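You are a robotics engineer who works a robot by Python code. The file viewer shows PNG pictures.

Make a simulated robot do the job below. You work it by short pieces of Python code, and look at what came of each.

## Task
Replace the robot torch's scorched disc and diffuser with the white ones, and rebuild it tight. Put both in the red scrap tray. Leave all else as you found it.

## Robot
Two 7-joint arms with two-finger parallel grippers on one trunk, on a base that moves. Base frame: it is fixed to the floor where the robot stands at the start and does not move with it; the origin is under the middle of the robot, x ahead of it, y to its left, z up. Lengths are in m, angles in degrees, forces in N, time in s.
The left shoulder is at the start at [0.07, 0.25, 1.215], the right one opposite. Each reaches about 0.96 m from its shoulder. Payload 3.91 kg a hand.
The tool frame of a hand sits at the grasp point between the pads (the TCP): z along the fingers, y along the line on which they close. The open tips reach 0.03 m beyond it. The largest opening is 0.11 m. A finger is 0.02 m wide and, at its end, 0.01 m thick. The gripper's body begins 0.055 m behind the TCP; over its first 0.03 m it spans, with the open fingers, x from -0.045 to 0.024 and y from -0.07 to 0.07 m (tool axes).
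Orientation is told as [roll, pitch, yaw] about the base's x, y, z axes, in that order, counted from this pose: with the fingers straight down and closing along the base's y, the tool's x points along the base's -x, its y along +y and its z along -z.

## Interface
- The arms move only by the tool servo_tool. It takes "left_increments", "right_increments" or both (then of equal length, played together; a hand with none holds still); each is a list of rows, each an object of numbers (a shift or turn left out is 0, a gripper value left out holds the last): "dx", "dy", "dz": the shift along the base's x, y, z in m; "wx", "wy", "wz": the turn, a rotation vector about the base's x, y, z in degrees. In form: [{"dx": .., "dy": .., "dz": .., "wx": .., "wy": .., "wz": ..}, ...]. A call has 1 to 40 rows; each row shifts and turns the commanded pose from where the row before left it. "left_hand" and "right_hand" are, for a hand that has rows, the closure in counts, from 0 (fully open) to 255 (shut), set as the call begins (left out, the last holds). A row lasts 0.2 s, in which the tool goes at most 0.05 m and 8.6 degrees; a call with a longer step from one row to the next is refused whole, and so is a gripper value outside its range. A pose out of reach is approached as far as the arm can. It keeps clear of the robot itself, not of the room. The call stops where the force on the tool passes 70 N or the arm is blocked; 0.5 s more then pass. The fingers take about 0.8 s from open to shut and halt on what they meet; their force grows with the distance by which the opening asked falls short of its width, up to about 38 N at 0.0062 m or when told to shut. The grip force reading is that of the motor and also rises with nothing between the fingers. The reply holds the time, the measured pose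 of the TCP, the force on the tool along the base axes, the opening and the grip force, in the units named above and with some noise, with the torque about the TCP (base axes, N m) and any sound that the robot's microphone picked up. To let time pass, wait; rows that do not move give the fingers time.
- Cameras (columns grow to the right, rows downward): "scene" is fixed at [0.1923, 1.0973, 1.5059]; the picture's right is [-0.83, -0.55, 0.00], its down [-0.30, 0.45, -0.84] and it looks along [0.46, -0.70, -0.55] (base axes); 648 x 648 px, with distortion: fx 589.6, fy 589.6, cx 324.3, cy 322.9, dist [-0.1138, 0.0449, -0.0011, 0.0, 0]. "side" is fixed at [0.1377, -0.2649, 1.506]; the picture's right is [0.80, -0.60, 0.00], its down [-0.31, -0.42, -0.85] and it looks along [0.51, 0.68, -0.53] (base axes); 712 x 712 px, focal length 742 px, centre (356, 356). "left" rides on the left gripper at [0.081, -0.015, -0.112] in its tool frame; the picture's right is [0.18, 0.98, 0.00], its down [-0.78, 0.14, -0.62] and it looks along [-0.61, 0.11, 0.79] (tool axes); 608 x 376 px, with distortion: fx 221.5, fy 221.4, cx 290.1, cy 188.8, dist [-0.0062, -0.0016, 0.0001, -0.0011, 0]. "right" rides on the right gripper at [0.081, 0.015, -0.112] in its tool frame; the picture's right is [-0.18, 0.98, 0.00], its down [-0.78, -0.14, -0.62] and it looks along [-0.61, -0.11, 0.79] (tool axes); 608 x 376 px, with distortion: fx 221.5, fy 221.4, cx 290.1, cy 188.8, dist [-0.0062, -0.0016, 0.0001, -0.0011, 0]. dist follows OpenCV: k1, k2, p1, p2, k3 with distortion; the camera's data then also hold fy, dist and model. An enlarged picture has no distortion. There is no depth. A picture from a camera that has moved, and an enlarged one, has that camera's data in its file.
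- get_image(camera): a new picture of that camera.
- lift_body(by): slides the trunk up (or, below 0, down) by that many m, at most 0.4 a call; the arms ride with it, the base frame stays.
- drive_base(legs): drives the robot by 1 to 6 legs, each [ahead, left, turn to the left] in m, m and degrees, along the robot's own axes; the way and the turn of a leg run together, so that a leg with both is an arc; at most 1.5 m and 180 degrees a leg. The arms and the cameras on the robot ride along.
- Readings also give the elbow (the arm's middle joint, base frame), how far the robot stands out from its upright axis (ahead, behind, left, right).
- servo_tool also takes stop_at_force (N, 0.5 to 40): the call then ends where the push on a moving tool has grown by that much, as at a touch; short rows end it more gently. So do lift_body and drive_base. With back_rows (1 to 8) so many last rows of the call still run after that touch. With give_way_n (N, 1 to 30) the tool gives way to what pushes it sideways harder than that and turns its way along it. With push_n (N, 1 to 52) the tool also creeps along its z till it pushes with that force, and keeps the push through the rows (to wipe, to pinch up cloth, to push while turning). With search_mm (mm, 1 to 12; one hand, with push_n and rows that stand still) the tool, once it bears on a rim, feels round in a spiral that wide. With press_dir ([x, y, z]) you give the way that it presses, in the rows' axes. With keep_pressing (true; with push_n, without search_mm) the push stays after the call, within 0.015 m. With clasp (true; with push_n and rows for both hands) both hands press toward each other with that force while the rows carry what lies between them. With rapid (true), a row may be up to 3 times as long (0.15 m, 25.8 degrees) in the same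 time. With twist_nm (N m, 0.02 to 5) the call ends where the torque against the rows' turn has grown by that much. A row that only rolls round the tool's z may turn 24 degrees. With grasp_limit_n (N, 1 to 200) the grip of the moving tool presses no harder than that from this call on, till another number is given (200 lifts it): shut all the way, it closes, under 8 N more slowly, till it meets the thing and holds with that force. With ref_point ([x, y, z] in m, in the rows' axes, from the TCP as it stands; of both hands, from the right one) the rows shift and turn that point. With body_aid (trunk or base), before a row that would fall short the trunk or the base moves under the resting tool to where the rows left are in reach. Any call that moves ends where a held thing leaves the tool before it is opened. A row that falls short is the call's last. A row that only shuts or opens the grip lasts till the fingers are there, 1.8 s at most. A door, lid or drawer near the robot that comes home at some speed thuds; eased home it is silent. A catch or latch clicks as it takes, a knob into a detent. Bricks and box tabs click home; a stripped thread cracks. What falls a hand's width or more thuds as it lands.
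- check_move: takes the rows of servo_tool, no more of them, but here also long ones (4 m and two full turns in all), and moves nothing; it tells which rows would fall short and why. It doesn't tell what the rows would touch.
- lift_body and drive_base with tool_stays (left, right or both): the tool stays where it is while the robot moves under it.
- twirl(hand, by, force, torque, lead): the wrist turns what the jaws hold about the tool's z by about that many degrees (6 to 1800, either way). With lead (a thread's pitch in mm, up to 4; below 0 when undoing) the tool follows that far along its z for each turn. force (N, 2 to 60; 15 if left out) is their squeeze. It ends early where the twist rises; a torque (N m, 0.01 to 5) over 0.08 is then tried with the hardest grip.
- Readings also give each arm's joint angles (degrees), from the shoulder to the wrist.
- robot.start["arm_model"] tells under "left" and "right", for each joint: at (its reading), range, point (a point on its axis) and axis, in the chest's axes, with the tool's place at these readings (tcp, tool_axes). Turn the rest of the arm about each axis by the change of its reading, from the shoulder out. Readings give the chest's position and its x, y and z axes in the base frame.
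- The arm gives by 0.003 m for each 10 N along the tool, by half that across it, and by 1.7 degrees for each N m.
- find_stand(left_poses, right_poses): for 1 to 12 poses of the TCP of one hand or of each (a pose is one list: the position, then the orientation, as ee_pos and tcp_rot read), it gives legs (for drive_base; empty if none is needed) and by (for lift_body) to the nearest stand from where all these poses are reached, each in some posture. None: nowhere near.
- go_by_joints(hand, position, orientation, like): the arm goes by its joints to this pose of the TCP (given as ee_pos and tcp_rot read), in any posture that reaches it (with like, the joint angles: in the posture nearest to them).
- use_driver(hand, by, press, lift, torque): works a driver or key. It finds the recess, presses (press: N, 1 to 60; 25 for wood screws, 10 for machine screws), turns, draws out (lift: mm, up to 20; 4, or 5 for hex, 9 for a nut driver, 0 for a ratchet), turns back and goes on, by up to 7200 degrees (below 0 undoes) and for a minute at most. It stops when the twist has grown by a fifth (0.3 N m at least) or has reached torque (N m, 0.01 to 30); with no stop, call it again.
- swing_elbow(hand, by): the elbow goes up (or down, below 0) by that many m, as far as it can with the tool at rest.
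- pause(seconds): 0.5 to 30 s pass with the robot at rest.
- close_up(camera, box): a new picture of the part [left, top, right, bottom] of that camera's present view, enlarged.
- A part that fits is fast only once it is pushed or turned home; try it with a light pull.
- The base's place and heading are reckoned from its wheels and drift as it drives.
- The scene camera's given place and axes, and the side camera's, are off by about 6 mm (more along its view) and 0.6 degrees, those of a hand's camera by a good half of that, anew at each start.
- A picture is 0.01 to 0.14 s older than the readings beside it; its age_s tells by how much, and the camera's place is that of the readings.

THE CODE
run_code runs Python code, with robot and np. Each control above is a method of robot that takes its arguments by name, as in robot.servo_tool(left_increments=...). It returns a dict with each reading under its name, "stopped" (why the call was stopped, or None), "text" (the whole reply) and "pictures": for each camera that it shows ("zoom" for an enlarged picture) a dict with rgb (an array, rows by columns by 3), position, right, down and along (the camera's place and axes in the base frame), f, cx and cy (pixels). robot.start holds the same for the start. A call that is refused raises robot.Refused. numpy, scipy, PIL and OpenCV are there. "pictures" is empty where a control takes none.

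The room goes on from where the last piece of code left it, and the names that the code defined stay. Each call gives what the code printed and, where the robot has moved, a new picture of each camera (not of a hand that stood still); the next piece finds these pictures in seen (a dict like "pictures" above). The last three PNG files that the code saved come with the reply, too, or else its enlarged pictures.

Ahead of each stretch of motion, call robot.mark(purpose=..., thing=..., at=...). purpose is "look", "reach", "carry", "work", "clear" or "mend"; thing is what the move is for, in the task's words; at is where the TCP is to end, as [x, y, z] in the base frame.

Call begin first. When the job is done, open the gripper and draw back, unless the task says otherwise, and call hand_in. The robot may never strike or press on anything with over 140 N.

Request:
begin()

```text
The code runs in /workdir/runs/start0.
t: 0.0
left_ee_pos: [0.4333, 0.5714, 1.2293]
left_tcp_rot: [0.0, -0.1, 0.1]
left_contact_force: [0.3, 0.0, 0.1]
left_ft_torque: [0.02, -0.04, -0.01]
left_gripper_width: 0.1102
left_finger_force: 0.1
left_joint angles: [9.1, 113.3, 1.6, 100.7, 114.8, -96.0, 10.6]
left_elbow: [0.0659, 0.6176, 1.3714]
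right_ee_pos: [0.5757, 0.0464, 1.2044]
right_tcp_rot: [0.0, 0.2, -0.1]
right_contact_force: [0.4, 1.1, -0.2]
right_ft_torque: [-0.02, -0.03, 0.03]
right_gripper_width: 0.1099
right_finger_force: 0.1
right_joint angles: [100.0, 9.0, -76.2, 81.8, -82.2, 106.3, -104.9]
right_elbow: [0.4631, -0.2945, 1.2894]
trunk travel left (down, up): [-0.65, 0.29]
robot x, y, heading: [0.0015, 0.0042, 0.1]
stands out: [0.624, 0.29, 0.695, 0.366]
chest position: [0.0034, 0.0033, 1.2148]
chest axes: [[1.0, 0.0, -0.0033], [0.0, 1.0, -0.002], [0.0033, 0.002, 1.0]]
at 0 s; pictures: scene, right, left, side
```

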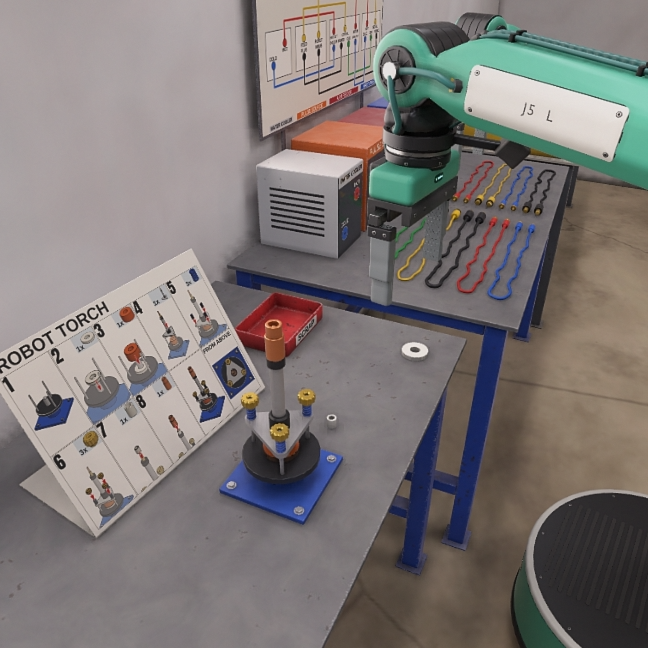

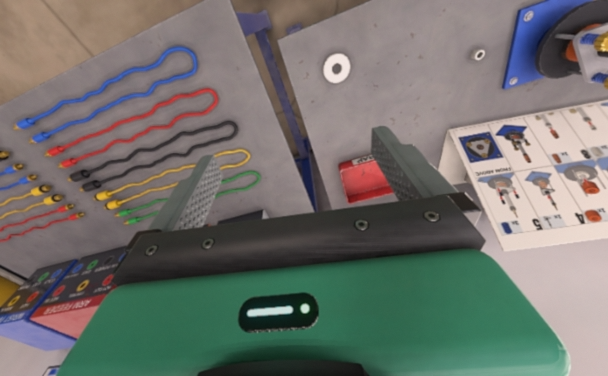

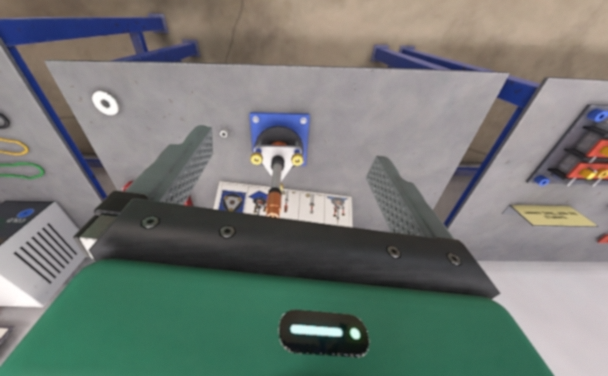

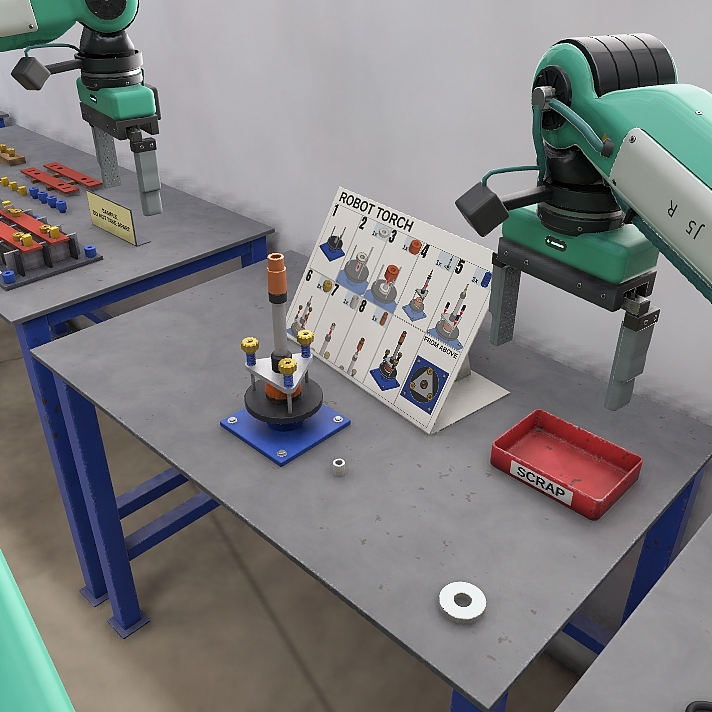

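```python
from PIL import Image
import cv2
def save(a,n): Image.fromarray(a).save(n)
z=robot.close_up(camera="scene",box=[0,240,280,540]); print(z['text']); save(z['pictures']['zoom']['rgb'],'a.png')
z=robot.close_up(camera="side",box=[275,180,505,440]); save(z['pictures']['zoom']['rgb'],'b.png')
z=robot.close_up(camera="side",box=[190,245,390,485]); save(z['pictures']['zoom']['rgb'],'c.png')
print(z['pictures']['zoom'].keys(), z['pictures']['zoom']['rgb'].shape)
print(robot.start.keys()); print(robot.start['arm_model'])
```

```text
2.07 times; it has an f, cx and cy of its own
dict_keys(['position', 'right', 'down', 'along', 'f', 'cx', 'cy', 'age_s', 'rgb']) (712, 712, 3)
dict_keys(['stopped', 'text', 't', 'left_ee_pos', 'left_tcp_rot', 'left_contact_force', 'left_ft_torque', 'left_gripper_width', 'left_finger_force', 'left_joint angles', 'left_elbow', 'right_ee_pos', 'right_tcp_rot', 'right_contact_force', 'right_ft_torque', 'right_gripper_width', 'right_finger_force', 'right_joint angles', 'right_elbow', 'trunk travel left (down, up)', 'robot x, y, heading', 'stands out', 'chest position', 'chest axes', 'pictures', 'arm_model'])
{'left': {'at': [9.15, 113.34, 1.58, 100.72, 114.79, -96.04, 10.56], 'range': [[-66.0, 170.0], [-23.0, 147.0], [-147.0, 147.0], [2.0, 144.0], [-164.0, 164.0], [-115.0, 115.0], [-172.0, 172.0]], 'point': [[0.066, 0.172, 0.0009], [0.066, 0.2476, 0.001], [0.0582, 0.3577, 0.0482], [0.0599, 0.6143, 0.1619], [0.178, 0.6108, 0.1835], [0.4238, 0.565, 0.2114], [0.4241, 0.5652, 0.1564]], 'axis': [[0.0, -1.0, -0.002], [0.9867, -0.0003, 0.1623], [0.0643, -0.9174, -0.3928], [0.1762, 0.3979, -0.9003], [-0.9771, 0.1817, -0.1109], [-0.1824, -0.9832, -0.0045], [-0.0064, -0.0034, 1.0]], 'slides': [False, False, False, False, False, False, False], 'tcp': [0.425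, 0.5657, 0.0214], 'tool_axes': [[-1.0, -0.0009, -0.0064], [-0.0009, 1.0, 0.0034], [0.0064, 0.0034, -1.0]]}, 'right': {'at': [100.01, 9.02, -76.21, 81.77, -82.18, 106.34, -104.94], 'range': [[-66.0, 170.0], [-23.0, 147.0], [-147.0, 147.0], [2.0, 144.0], [-164.0, 164.0], [-115.0, 115.0], [-172.0, 172.0]], 'point': [[0.066, -0.1768, 0.0002], [0.066, -0.2524, 0.0001], [0.1826, -0.2713, 0.021], [0.4569, -0.2961, 0.0751], [0.5049, -0.1923, 0.1117], [0.5668, 0.0408, 0.1836], [0.5671, 0.0409, 0.1286]], 'axis': [[0.0, -1.0, -0.002], [0.177, 0.002, -0.9842], [0.972, -0.1571, 0.1745], [-0.2087, -0.2374, 0.9487], [0.2457, 0.9263, 0.2858], [-0.9662, 0.2577, -0.0046], [0.0057, 0.0033, -1.0]], 'slides': [False, False, False, False, False, False, False], 'tcp': [0.5678, 0.0414, -0.0064], 'tool_axes': [[-1.0, -0.0001, -0.0057], [-0.0001, 1.0, 0.0033], [0.0057, 0.0033, -1.0]]}}
at 0 s; pictures: a.png, b.png, c.png
```

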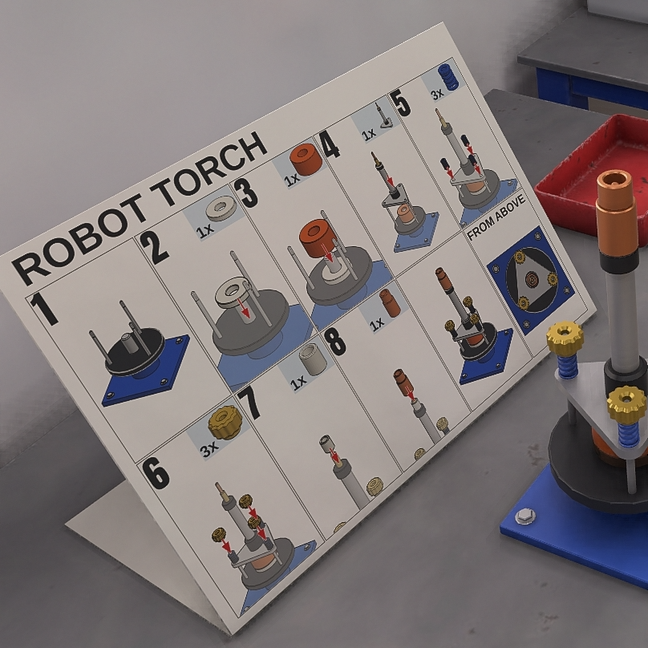

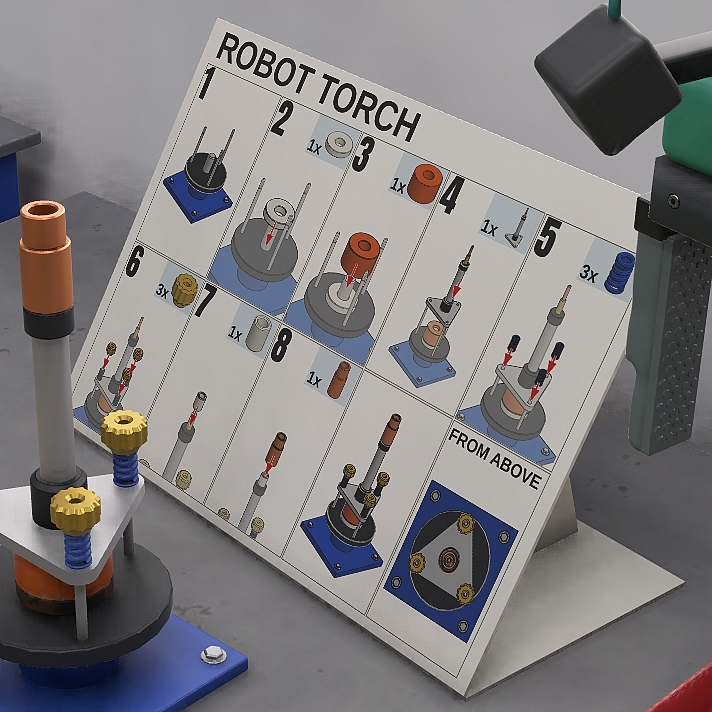

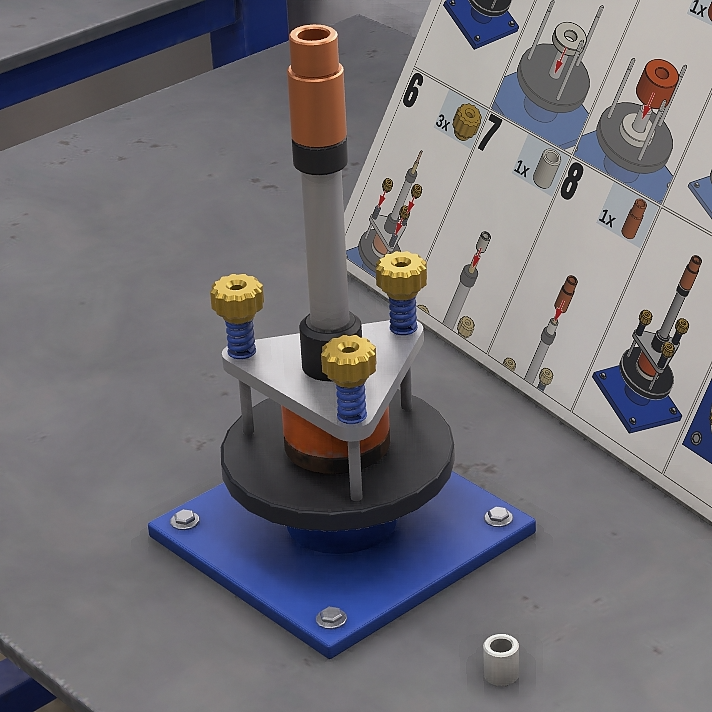

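```python
def zoom(cam,box,name=None):
    z=robot.close_up(camera=cam,box=[int(b) for b in box])['pictures']['zoom']
    if name: save(z['rgb'],name)
    return z
zoom("side",[310,195,430,315],'a.png')
zoom("side",[385,225,500,350],'b.png')
zoom("side",[285,265,415,395],'c.png')
```

```text
at 0 s; pictures: a.png, b.png, c.png
```

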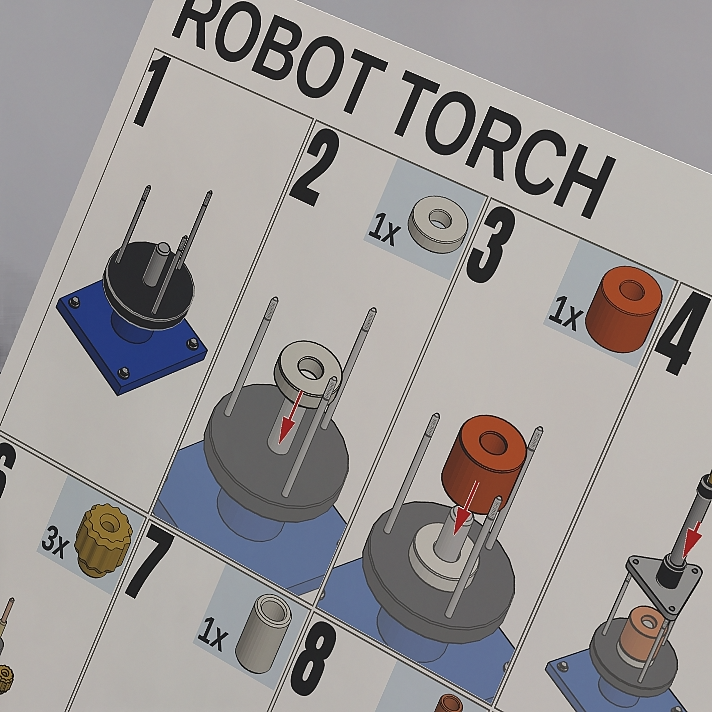

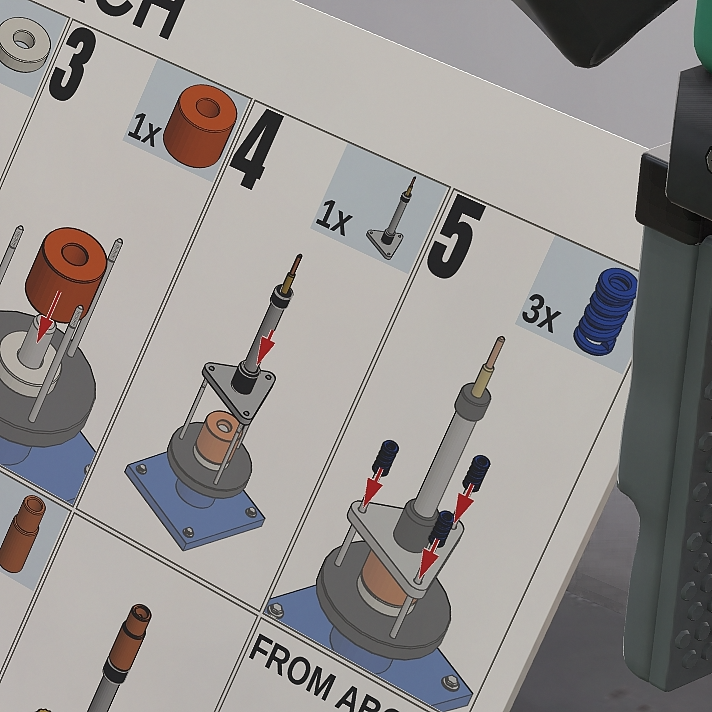

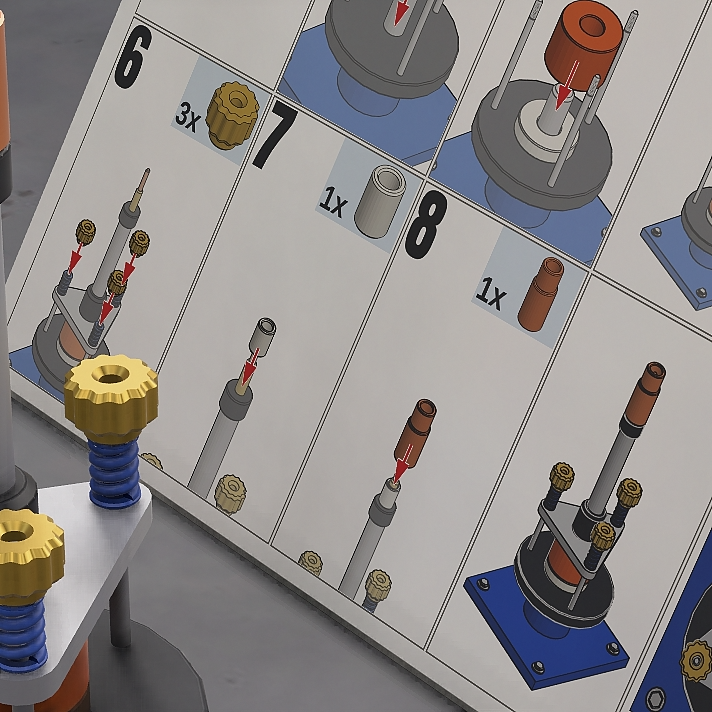

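```python
zoom("scene",[10,330,130,450],'a.png')
zoom("scene",[110,260,230,380],'b.png')
zoom("scene",[70,385,210,525],'c.png')
```

```text
at 0 s; pictures: a.png, b.png, c.png
```

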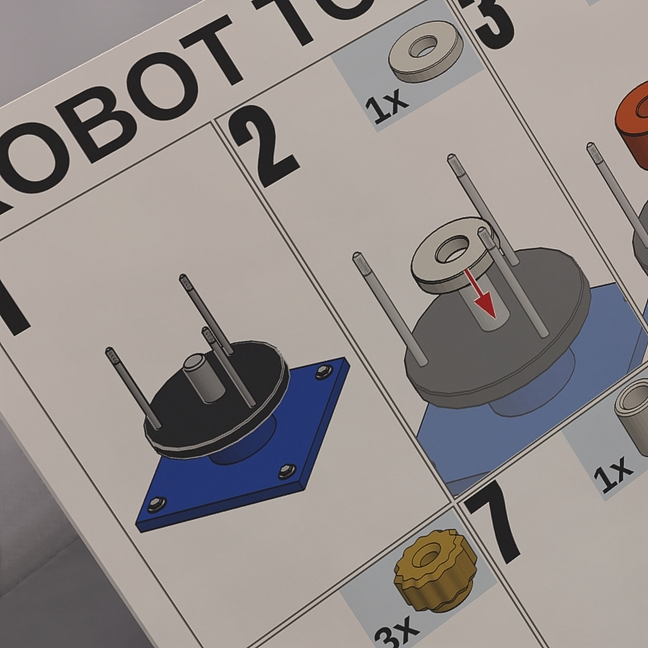

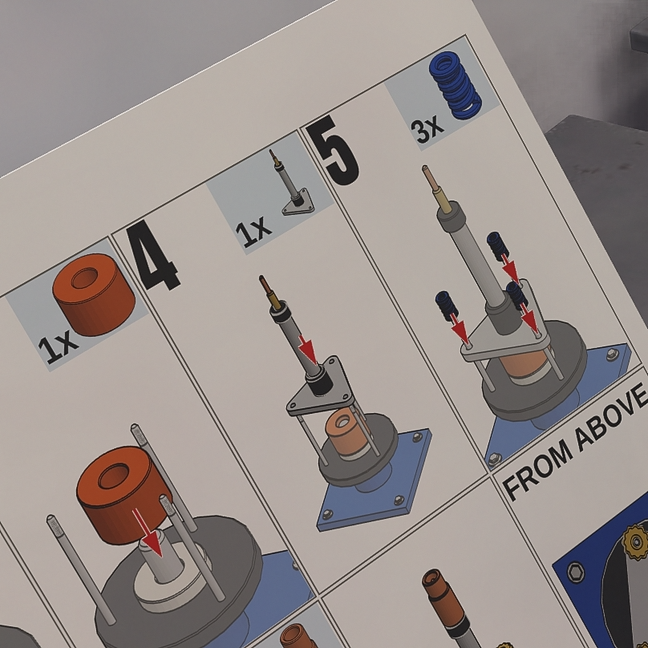

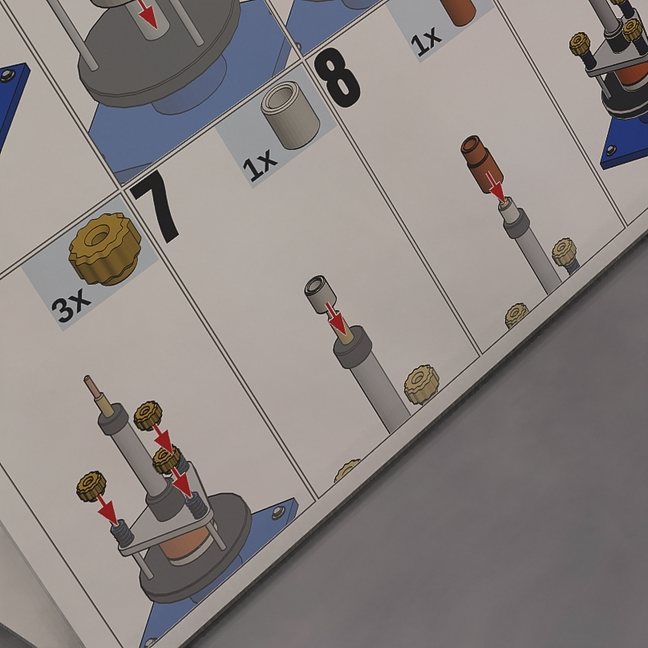

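```python
Z={}
Z['s_low']=zoom("side",[225,325,345,445],'a.png')
Z['s_top']=zoom("side",[220,245,340,365],'b.png')
Z['c_low']=zoom("scene",[225,380,335,490],'c.png')
```

```text
at 0 s; pictures: a.png, b.png, c.png
```

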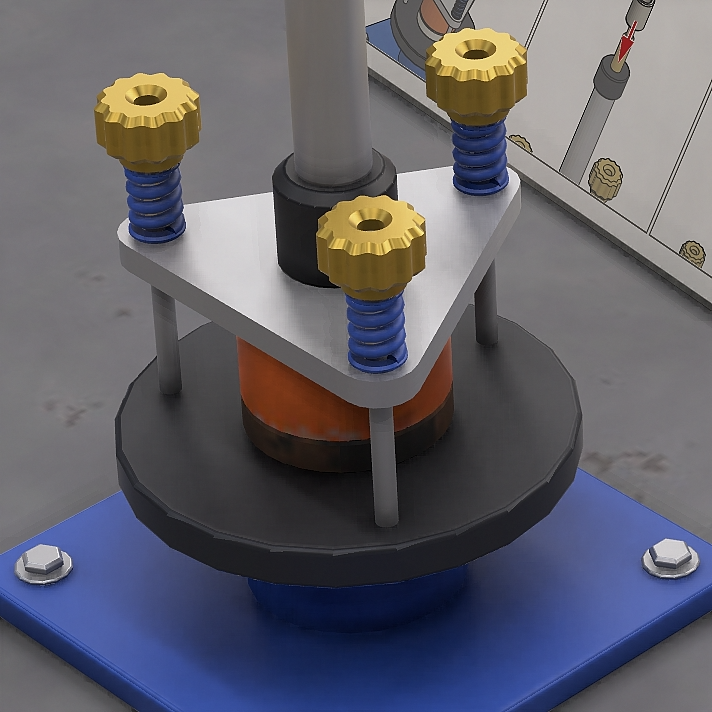

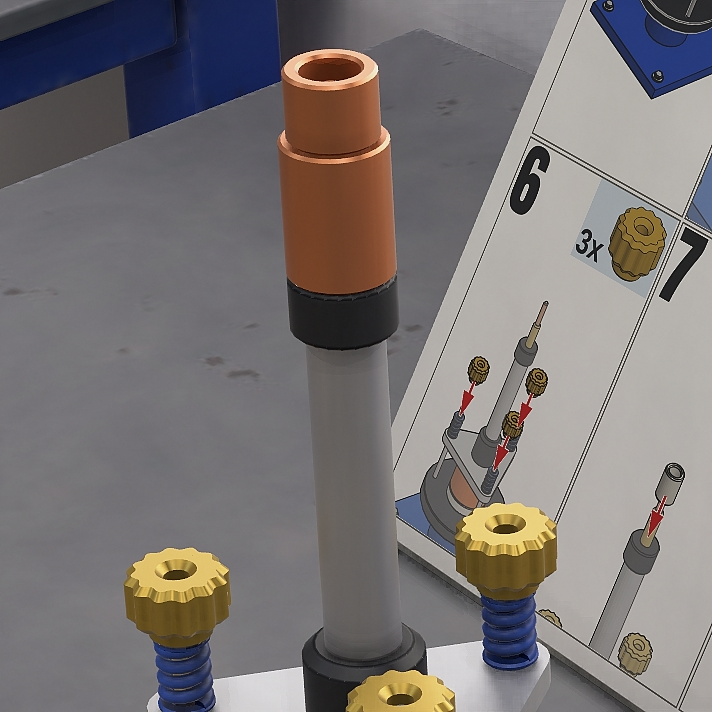

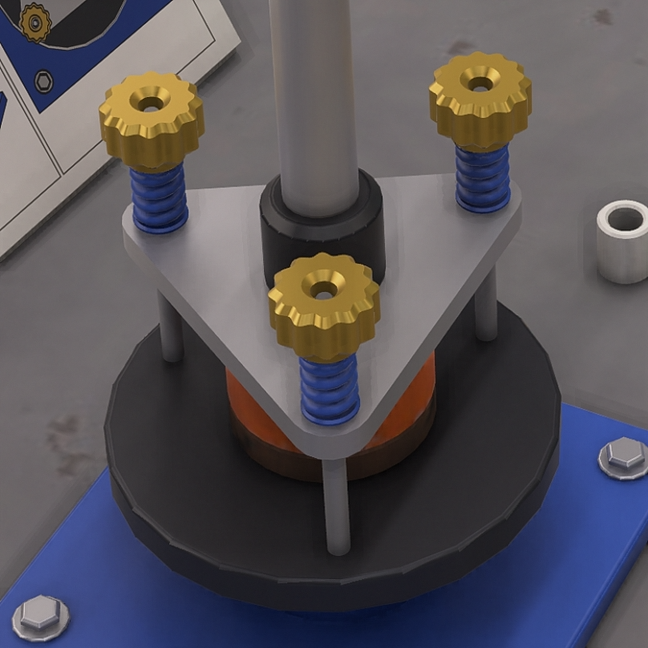

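```python
def ray(p,u,v):
    if p.get('dist') is not None:
        K=np.array([[p['f'],0,p['cx']],[0,p.get('fy',p['f']),p['cy']],[0,0,1]])
        x,y=cv2.undistortPoints(np.array([[[u,v]]],float),K,np.array(p['dist'],float))[0,0]
    else:
        x=(u-p['cx'])/p['f']; y=(v-p['cy'])/p['f']
    d=np.array(p['along'])+x*np.array(p['right'])+y*np.array(p['down'])
    return np.array(p['position'],float), d/np.linalg.norm(d)
def tri(*obs):
    A=np.zeros((3,3));b=np.zeros(3);R=[]
    for p,u,v in obs:
        o,d=ray(p,u,v);M=np.eye(3)-np.outer(d,d);A+=M;b+=M@o;R.append((o,M))
    X=np.linalg.solve(A,b)
    return X,[round(float(np.linalg.norm(M@(X-o)))*1000,2) for o,M in R]
def onz(p,u,v,z):
    o,d=ray(p,u,v);return o+d*(z-o[2])/d[2]
def proj(p,X):
    X=np.atleast_2d(np.array(X,float))-np.array(p['position'])
    B=np.array([p['right'],p['down'],p['along']]).T
    c=np.linalg.solve(B,X.T).T
    if p.get('dist') is not None:
        K=np.array([[p['f'],0,p['cx']],[0,p.get('fy',p['f']),p['cy']],[0,0,1]])
        return cv2.projectPoints(c,np.zeros(3),np.zeros(3),K,np.array(p['dist'],float))[0][:,0]
    return np.stack([p['cx']+p['f']*c[:,0]/c[:,2],p['cy']+p['f']*c[:,1]/c[:,2]],1)
np.set_printoptions(precision=4,suppress=True,linewidth=150)
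for k,p in robot.start['pictures'].items(): print(k,{a:b for a,b in p.items() if a!='rgb'})
print({a:b for a,b in Z['s_low'].items() if a!='rgb'})
Z['c_top']=zoom("scene",[225,310,335,420],'a.png')
Z['l0']=zoom("left",[215,105,335,225],'b.png')
Z['c_base']=zoom("scene",[210,390,350,530],'c.png')
```

```text
scene {'position': array([0.1923, 1.0973, 1.5059]), 'right': array([-0.8321, -0.5547,  0.    ]), 'down': array([-0.3025,  0.4538, -0.8382]), 'along': array([ 0.4649, -0.6974, -0.5454]), 'f': 589.6, 'cx': 324.3, 'cy': 322.9, 'fy': 589.6, 'dist': array([-0.1138,  0.0449, -0.0011,  0.    ,  0.    ]), 'model': 'radial', 'age_s': 0.072}
right {'position': array([0.4973, 0.0603, 1.3167]), 'right': array([ 0.1777,  0.9841, -0.    ]), 'down': array([ 0.777 , -0.1403,  0.6135]), 'along': array([ 0.6038, -0.1091, -0.7896]), 'f': 221.5, 'cx': 290.1, 'cy': 188.8, 'fy': 221.4, 'dist': array([-0.0062, -0.0016,  0.0001, -0.0011,  0.    ]), 'model': 'radial', 'age_s': 0.038}
left {'position': array([0.3516, 0.5564, 1.3433]), 'right': array([-0.1793,  0.9838,  0.0003]), 'down': array([0.7752, 0.1411, 0.6158]), 'along': array([ 0.6057,  0.1105, -0.788 ]), 'f': 221.5, 'cx': 290.1, 'cy': 188.8, 'fy': 221.4, 'dist': array([-0.0062, -0.0016,  0.0001, -0.0011,  0.    ]), 'model': 'radial', 'age_s': 0.036}
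side {'position': array([ 0.1377, -0.2649,  1.506 ]), 'right': array([ 0.8029, -0.5962,  0.    ]), 'down': array([-0.3148, -0.424 , -0.8492]), 'along': array([ 0.5062,  0.6818, -0.5281]), 'f': 742.2, 'cx': 356.0, 'cy': 356.0, 'age_s': 0.079}
{'position': array([ 0.1377, -0.2649,  1.506 ]), 'right': array([ 0.8029, -0.5962,  0.    ]), 'down': array([-0.3148, -0.424 , -0.8492]), 'along': array([ 0.5062,  0.6818, -0.5281]), 'f': 4403.9, 'cx': 777.3, 'cy': 183.9, 'age_s': 0.079}
at 0 s; pictures: a.png, b.png, c.png
```

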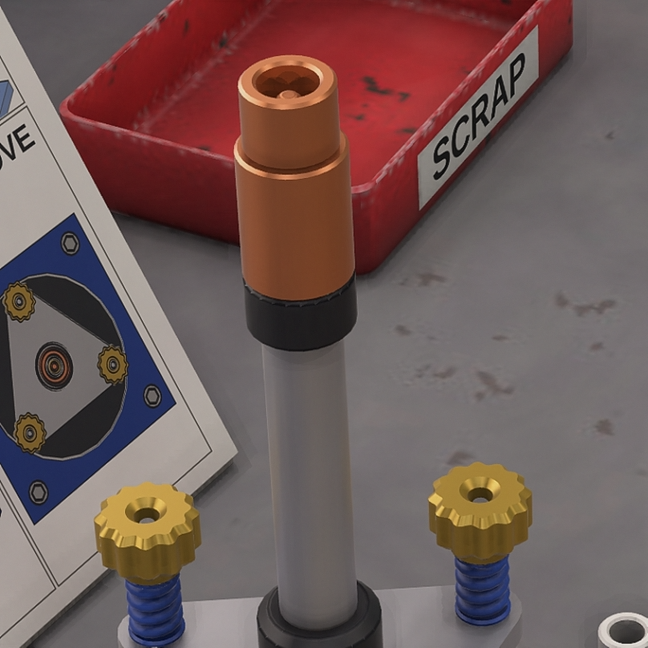

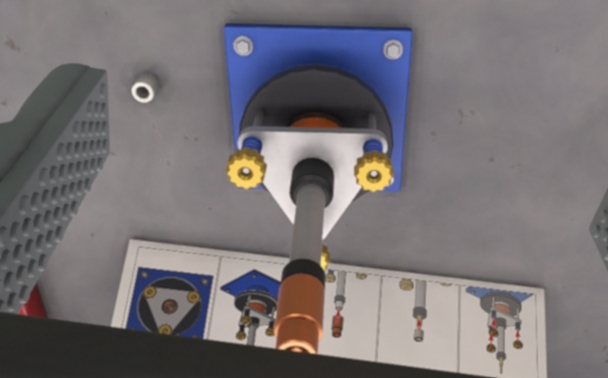

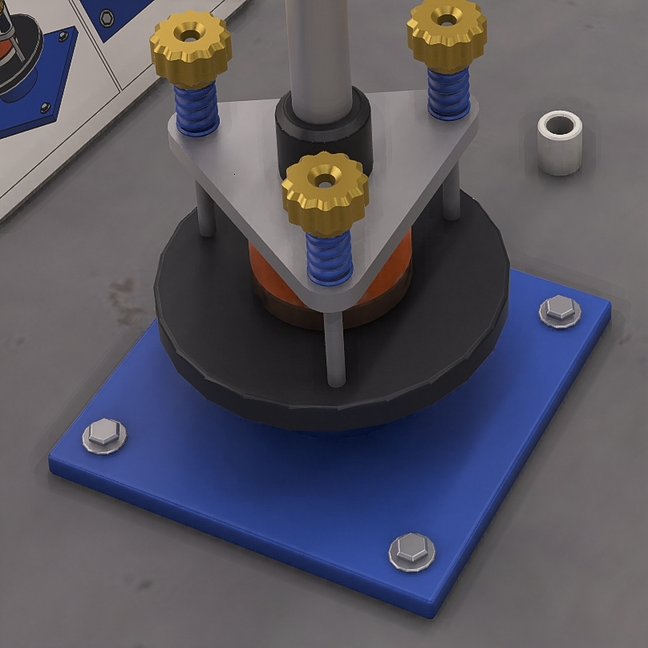

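```python
print('A',tri((Z['c_low'],324,287),(Z['s_low'],146,94)))
print('B',tri((Z['c_low'],480,78),(Z['s_low'],371,222)))
print('C',tri((Z['c_low'],150,100),(Z['s_low'],475,48)))
print('noz',tri((Z['c_top'],287,77),(Z['s_top'],330,66)))
print('A+l',tri((Z['c_low'],324,287),(Z['s_low'],146,94),(Z['l0'],374,174)))
print('B+l',tri((Z['c_low'],480,78),(Z['s_low'],371,222),(Z['l0'],246,171)))
print('stud A foot',tri((Z['c_low'],339,548),(Z['s_low'],170,388)))
print('stud B foot',tri((Z['c_low'],486,334),(Z['s_low'],386,521)))
print('stud C foot',tri((Z['c_low'],172,355),(Z['s_low'],487,340)))
Z['s_loose']=zoom("side",[250,420,370,540],'a.png')
Z['s_disc']=zoom("side",[405,545,525,665],'b.png')
Z['c_disc']=zoom("scene",[315,325,435,445],'c.png')
```

```text
A (array([0.5891, 0.6184, 0.9238]), [1.35, 1.35])
B (array([0.6032, 0.5318, 0.9234]), [1.32, 1.32])
C (array([0.6702, 0.5873, 0.9237]), [1.52, 1.52])
noz (array([0.6216, 0.5787, 1.0707]), [1.06, 1.06])
A+l (array([0.5903, 0.6175, 0.9242]), [2.6, 0.83, 2.61])
B+l (array([0.6042, 0.5305, 0.9239]), [2.62, 0.99, 2.65])
stud A foot (array([0.5888, 0.6185, 0.832 ]), [1.1, 1.1])
stud B foot (array([0.6028, 0.5326, 0.8318]), [1.56, 1.56])
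stud C foot (array([0.6704, 0.5875, 0.8314]), [1.26, 1.26])
at 0 s; pictures: a.png, b.png, c.png
```

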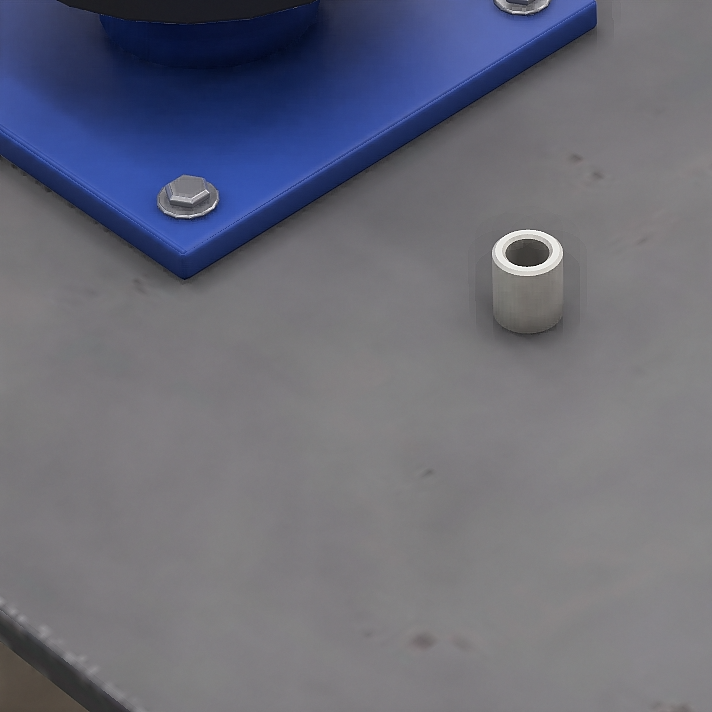

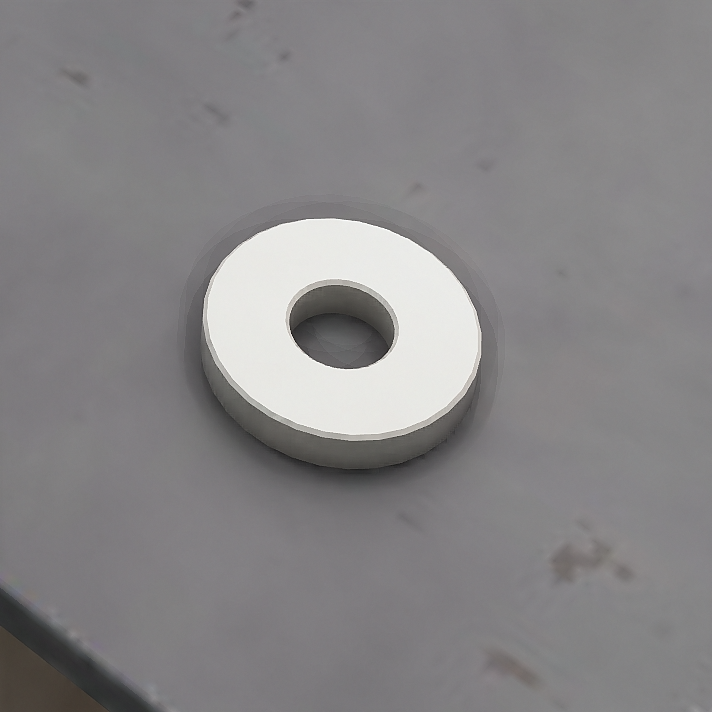

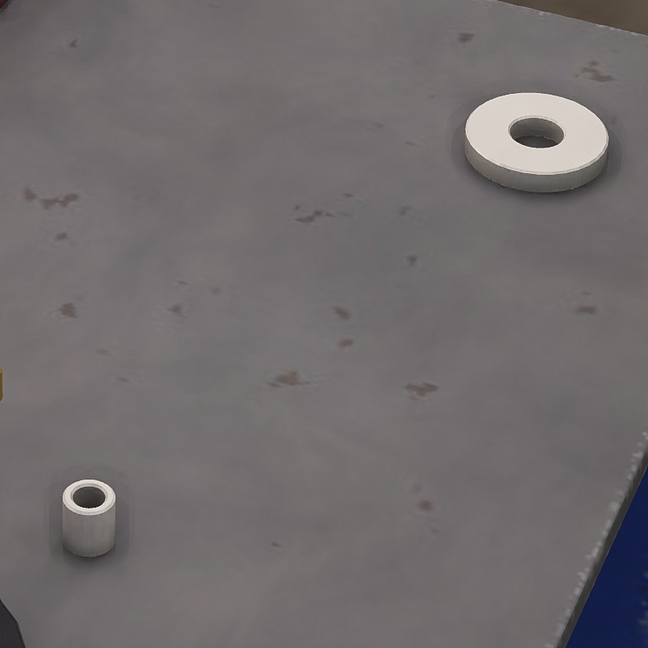

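```python
P0=robot.start['pictures']
dif=tri((Z['s_loose'],527.5,252),(Z['c_disc'],89,496.5));print('diffuser top',dif)
dsc=tri((Z['s_disc'],342,324),(Z['c_disc'],536.5,131));print('disc top',dsc)
def scale(p,X): return np.dot(np.array(X)-p['position'],p['along'])/p['f']
def zalong(p,xy,u,v):
    o,d=ray(p,u,v); t=np.dot(np.array(xy[:2])-o[:2],d[:2])/np.dot(d[:2],d[:2]); return o[2]+t*d[2]
print('dif dia',71*scale(Z['s_loose'],dif[0]),53*scale(Z['c_disc'],dif[0]),'bore',46*scale(Z['s_loose'],dif[0]))
print('dif top/bottom z', zalong(Z['s_loose'],dif[0],527.5,252), zalong(Z['s_loose'],dif[0],528,310), zalong(Z['c_disc'],dif[0],89,496.5),zalong(Z['c_disc'],dif[0],89,539))
print('disc dia',280*scale(Z['s_disc'],dsc[0]),143*scale(Z['c_disc'],dsc[0]),'bore',104*scale(Z['s_disc'],dsc[0]))
print('disc z',zalong(Z['s_disc'],dsc[0],342,324),zalong(Z['s_disc'],dsc[0],342,324+35))
print('bolt B',tri((Z['c_base'],560,306),(Z['s_loose'],188,187)))
print('bolt A',tri((Z['c_base'],412,546),(Z['s_low'],42,555)))
ctr=np.array([0.621,0.579,0.9])
s=scale(Z['s_low'],[0.6032,0.5318,0.92]);print('nut dia',110*s,'spring',59*s,'stud',24*scale(Z['s_low'],[0.6032,0.5318,0.84]))
print('orange dia',214*scale(Z['s_low'],[0.621,0.579,0.84]),'black disc',466*scale(Z['s_low'],[0.621,0.579,0.83]),'collar',124*scale(Z['s_low'],[0.621,0.579,0.9]),'neck',78*scale(Z['s_low'],[0.621,0.579,0.93]))
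print('nozzle',112*scale(Z['s_top'],[0.621,0.579,1.04]),98*scale(Z['s_top'],[0.621,0.579,1.07]),'bore',64*scale(Z['s_top'],[0.621,0.579,1.07]),'black ring',111*scale(Z['s_top'],[0.621,0.579,1.0]))
# tray corners
print('tray',[onz(P0['side'],u,v,0.81) for u,v in [(491,443),(538,409),(643,458),(597,500)]])
print('table',[onz(P0['side'],u,v,0.78) for u,v in [(31,350),(492,706),(290,251),(712,432)]])
print('sheet',[onz(P0['side'],u,v,0.78) for u,v in [(431,433),(510,393),(287,343)]],[onz(P0['scene'],u,v,0.78) for u,v in [(96,537),(20,486),(267,388)]])
print('sheet top',tri((P0['scene'],191,249),(P0['side'],494,255)))
Z['s_tray']=zoom("side",[480,385,650,555],'a.png')
Z['c_tray']=zoom("scene",[220,270,340,390],'b.png')
Z['s_above']=zoom("side",[365,320,475,430],'c.png')
```

```text
diffuser top (array([0.6219, 0.4326, 0.7906]), [2.45, 2.45])
disc top (array([0.599 , 0.1452, 0.78  ]), [4.24, 4.24])
dif dia 0.017708970823465797 0.017718054548706702 bore 0.011473417716611643
dif top/bottom z 0.7928512768348607 0.7739989007399282 0.7881999129204165 0.7690540971449884
disc dia 0.056999304478426 0.05667822422259792 bore 0.021171170234843942
disc z 0.7852741507860698 0.7749064062716653
bolt B (array([0.5708, 0.5104, 0.7857]), [2.03, 2.03])
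bolt A (array([0.5513, 0.6295, 0.7862]), [1.11, 1.11])
nut dia 0.02718322477803765 spring 0.014580093290038378 stud 0.00616112496650696
orange dia 0.05693831947137764 black disc 0.12454599225232184 collar 0.032100118967279004 neck 0.019911405853902223
nozzle 0.027113366098231114 0.023371641009105566 bore 0.01526311249574241 black ring 0.027403711455755132
tray [array([0.8201, 0.3158, 0.81  ]), array([0.9423, 0.3325, 0.81  ]), array([0.9725, 0.1593, 0.81  ]), array([0.8467, 0.1429, 0.81  ])]
table [array([0.3566, 1.0531, 0.78  ]), array([0.5324, 0.0264, 0.78  ]), array([0.9907, 1.1495, 0.78  ]), array([1.1517, 0.1511, 0.78  ])]
sheet [array([0.7912, 0.4156, 0.78  ]), array([0.974 , 0.4185, 0.78  ]), array([0.756 , 0.7885, 0.78  ])] [array([0.7697, 0.8393, 0.78  ]), array([0.9526, 0.8483, 0.78  ]), array([0.7752, 0.4227, 0.78  ])]
sheet top (array([0.9188, 0.4382, 1.0447]), [0.07, 0.07])
at 0 s; pictures: a.png, b.png, c.png
```

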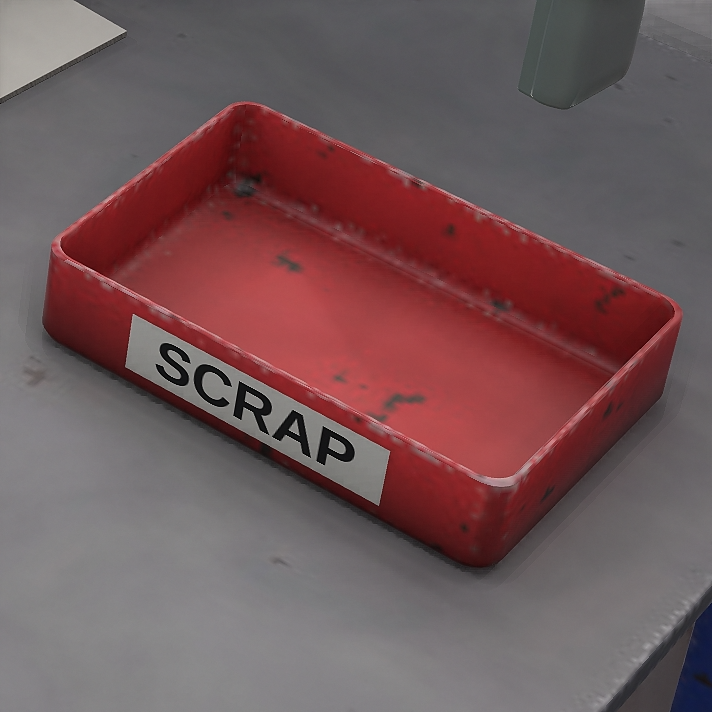

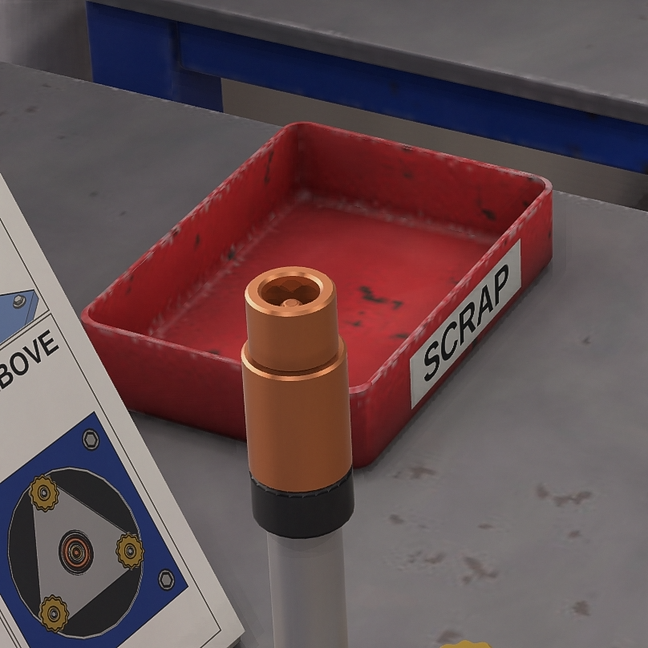

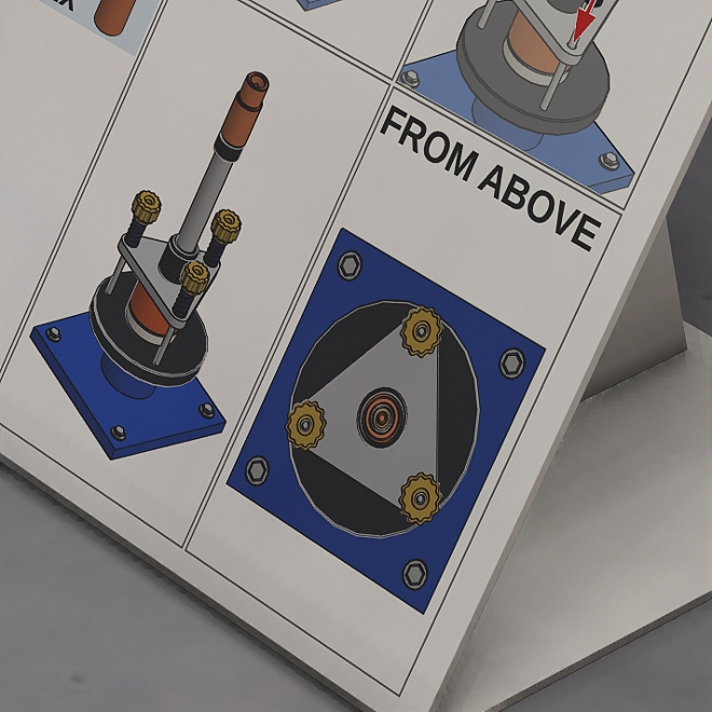

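```python
Z['hR']=zoom("side",[440,130,712,420],'a.png')
Z['hL']=zoom("side",[0,10,210,220],'b.png')
Z['hL2']=zoom("scene",[330,90,550,310],'c.png')
print([m for m in dir(robot) if not m.startswith('_')])
```

```text
['Refused', 'start']
at 0 s; pictures: a.png, b.png, c.png
```

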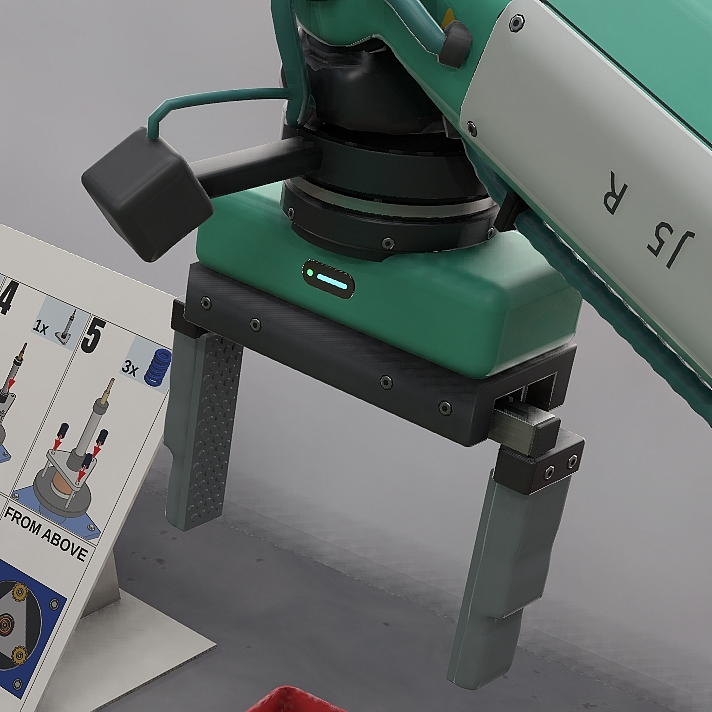

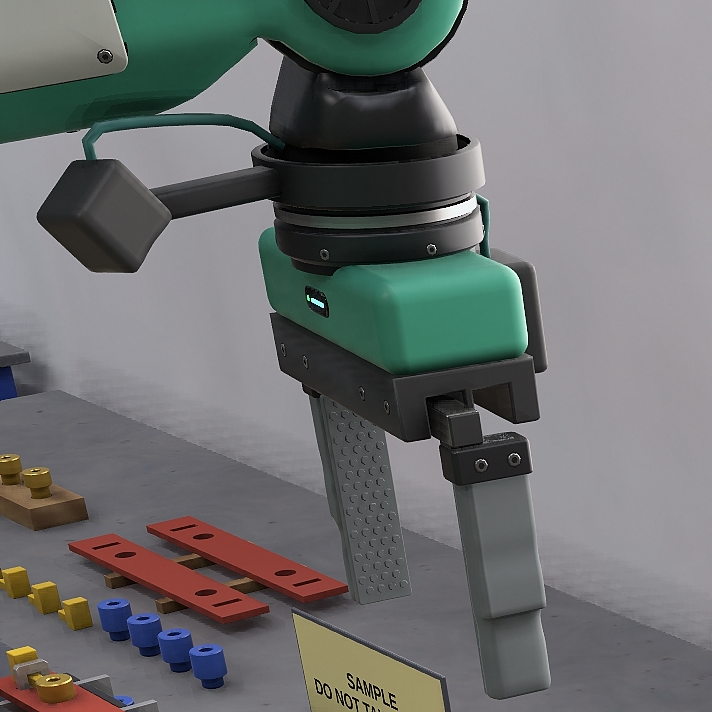

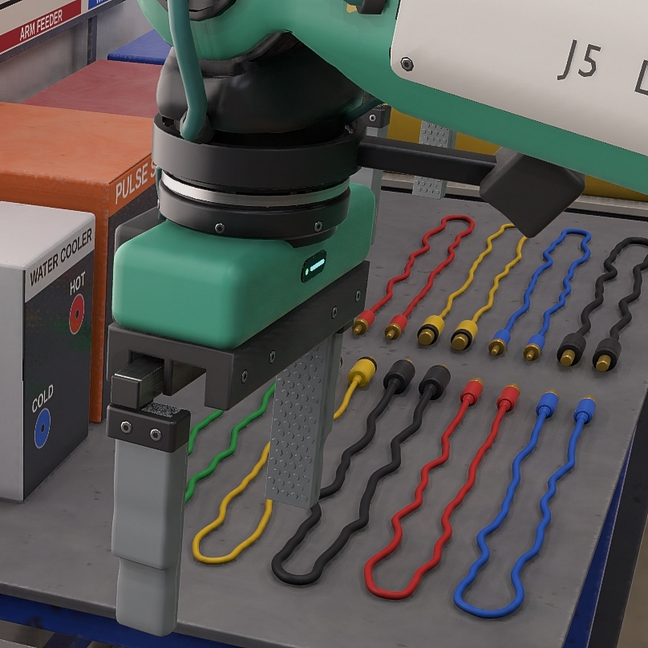

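```python
from scipy.spatial.transform import Rotation as Rot
R0=np.array([[-1,0,0],[0,1,0],[0,0,-1.]])
def Rof(rpy): return Rot.from_euler('xyz',rpy,degrees=True).as_matrix()@R0
def rpyof(R): return Rot.from_matrix(R@R0.T).as_euler('xyz',degrees=True)
S=robot.start
pL=np.array(S['left_ee_pos']);RL=Rof(S['left_tcp_rot'])
def totool(X): return RL.T@(np.array(X)-pL)
for n,(a,b) in {'screw1':((283,350),(359,296)),'screw2':((304,362),(334,313)),'screw3':((362,393),(272,357)),'screw4':((387,407),(244,376)),'led':((307,298),(322,259)),'camcube':((104,215),(532,190)),'bracket':((165,205),(490,160)),'bracket0':((275,180),(360,150))}.items():
    X,e=tri((Z['hL'],*a),(Z['hL2'],*b));print(n,totool(X),e)
def draw(p,segs,name,col=(255,255,0),img=None):
    im=(p['rgb'] if img is None else img).copy()
    for s in segs:
        q=proj(p,s)
        if np.all(np.abs(q)<1e5): cv2.polylines(im,[np.round(q*16).astype(np.int32)],False,col,1,cv2.LINE_AA,4)
    if name: save(im,name)
    return im
def boxsegs(lo,hi,p=np.zeros(3),R=np.eye(3)):
    c=np.array([[x,y,z] for x in (lo[0],hi[0]) for y in (lo[1],hi[1]) for z in (lo[2],hi[2])])@R.T+p
    return [c[[i,j]] for i in range(8) for j in range(i+1,8) if bin(i^j).count('1')==1]
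def circ(c,r,R=np.eye(3),n=48):
    t=np.linspace(0,2*np.pi,n+1);return np.array(c)+np.stack([r*np.cos(t),r*np.sin(t),0*t],1)@R.T
def handsegs(p,R,w):
    s=boxsegs([-.024,-.06,-.075],[.024,.06,-.055],p,R)+boxsegs([-.01,w/2,-.04],[.01,w/2+.01,.03],p,R)+boxsegs([-.01,-w/2-.01,-.04],[.01,-w/2,.03],p,R)
    s+=[circ(p+R@[0,0,-.135],.04,R)]
    return s
draw(Z['hL'],handsegs(pL,RL,.11),'a.png');draw(Z['hL2'],handsegs(pL,RL,.11),'b.png')
_=draw(Z['hR'],handsegs(np.array(S['right_ee_pos']),Rof(S['right_tcp_rot']),.11),'c.png')
```

```text
screw1 [ 0.0425 -0.0012 -0.0761] [0.58, 0.58]
screw2 [ 0.0357  0.0027 -0.0702] [0.21, 0.21]
screw3 [ 0.0171  0.0108 -0.0543] [1.4, 1.4]
screw4 [ 0.0086  0.0147 -0.0471] [1.91, 1.91]
led [ 0.0301  0.0054 -0.0889] [0.09, 0.09]
camcube [ 0.0908 -0.0059 -0.1213] [2.18, 2.18]
bracket [ 0.0742 -0.0152 -0.1247] [0.84, 0.84]
bracket0 [ 0.0358 -0.0009 -0.1253] [0.9, 0.9]
at 0 s; pictures: a.png, b.png, c.png
```

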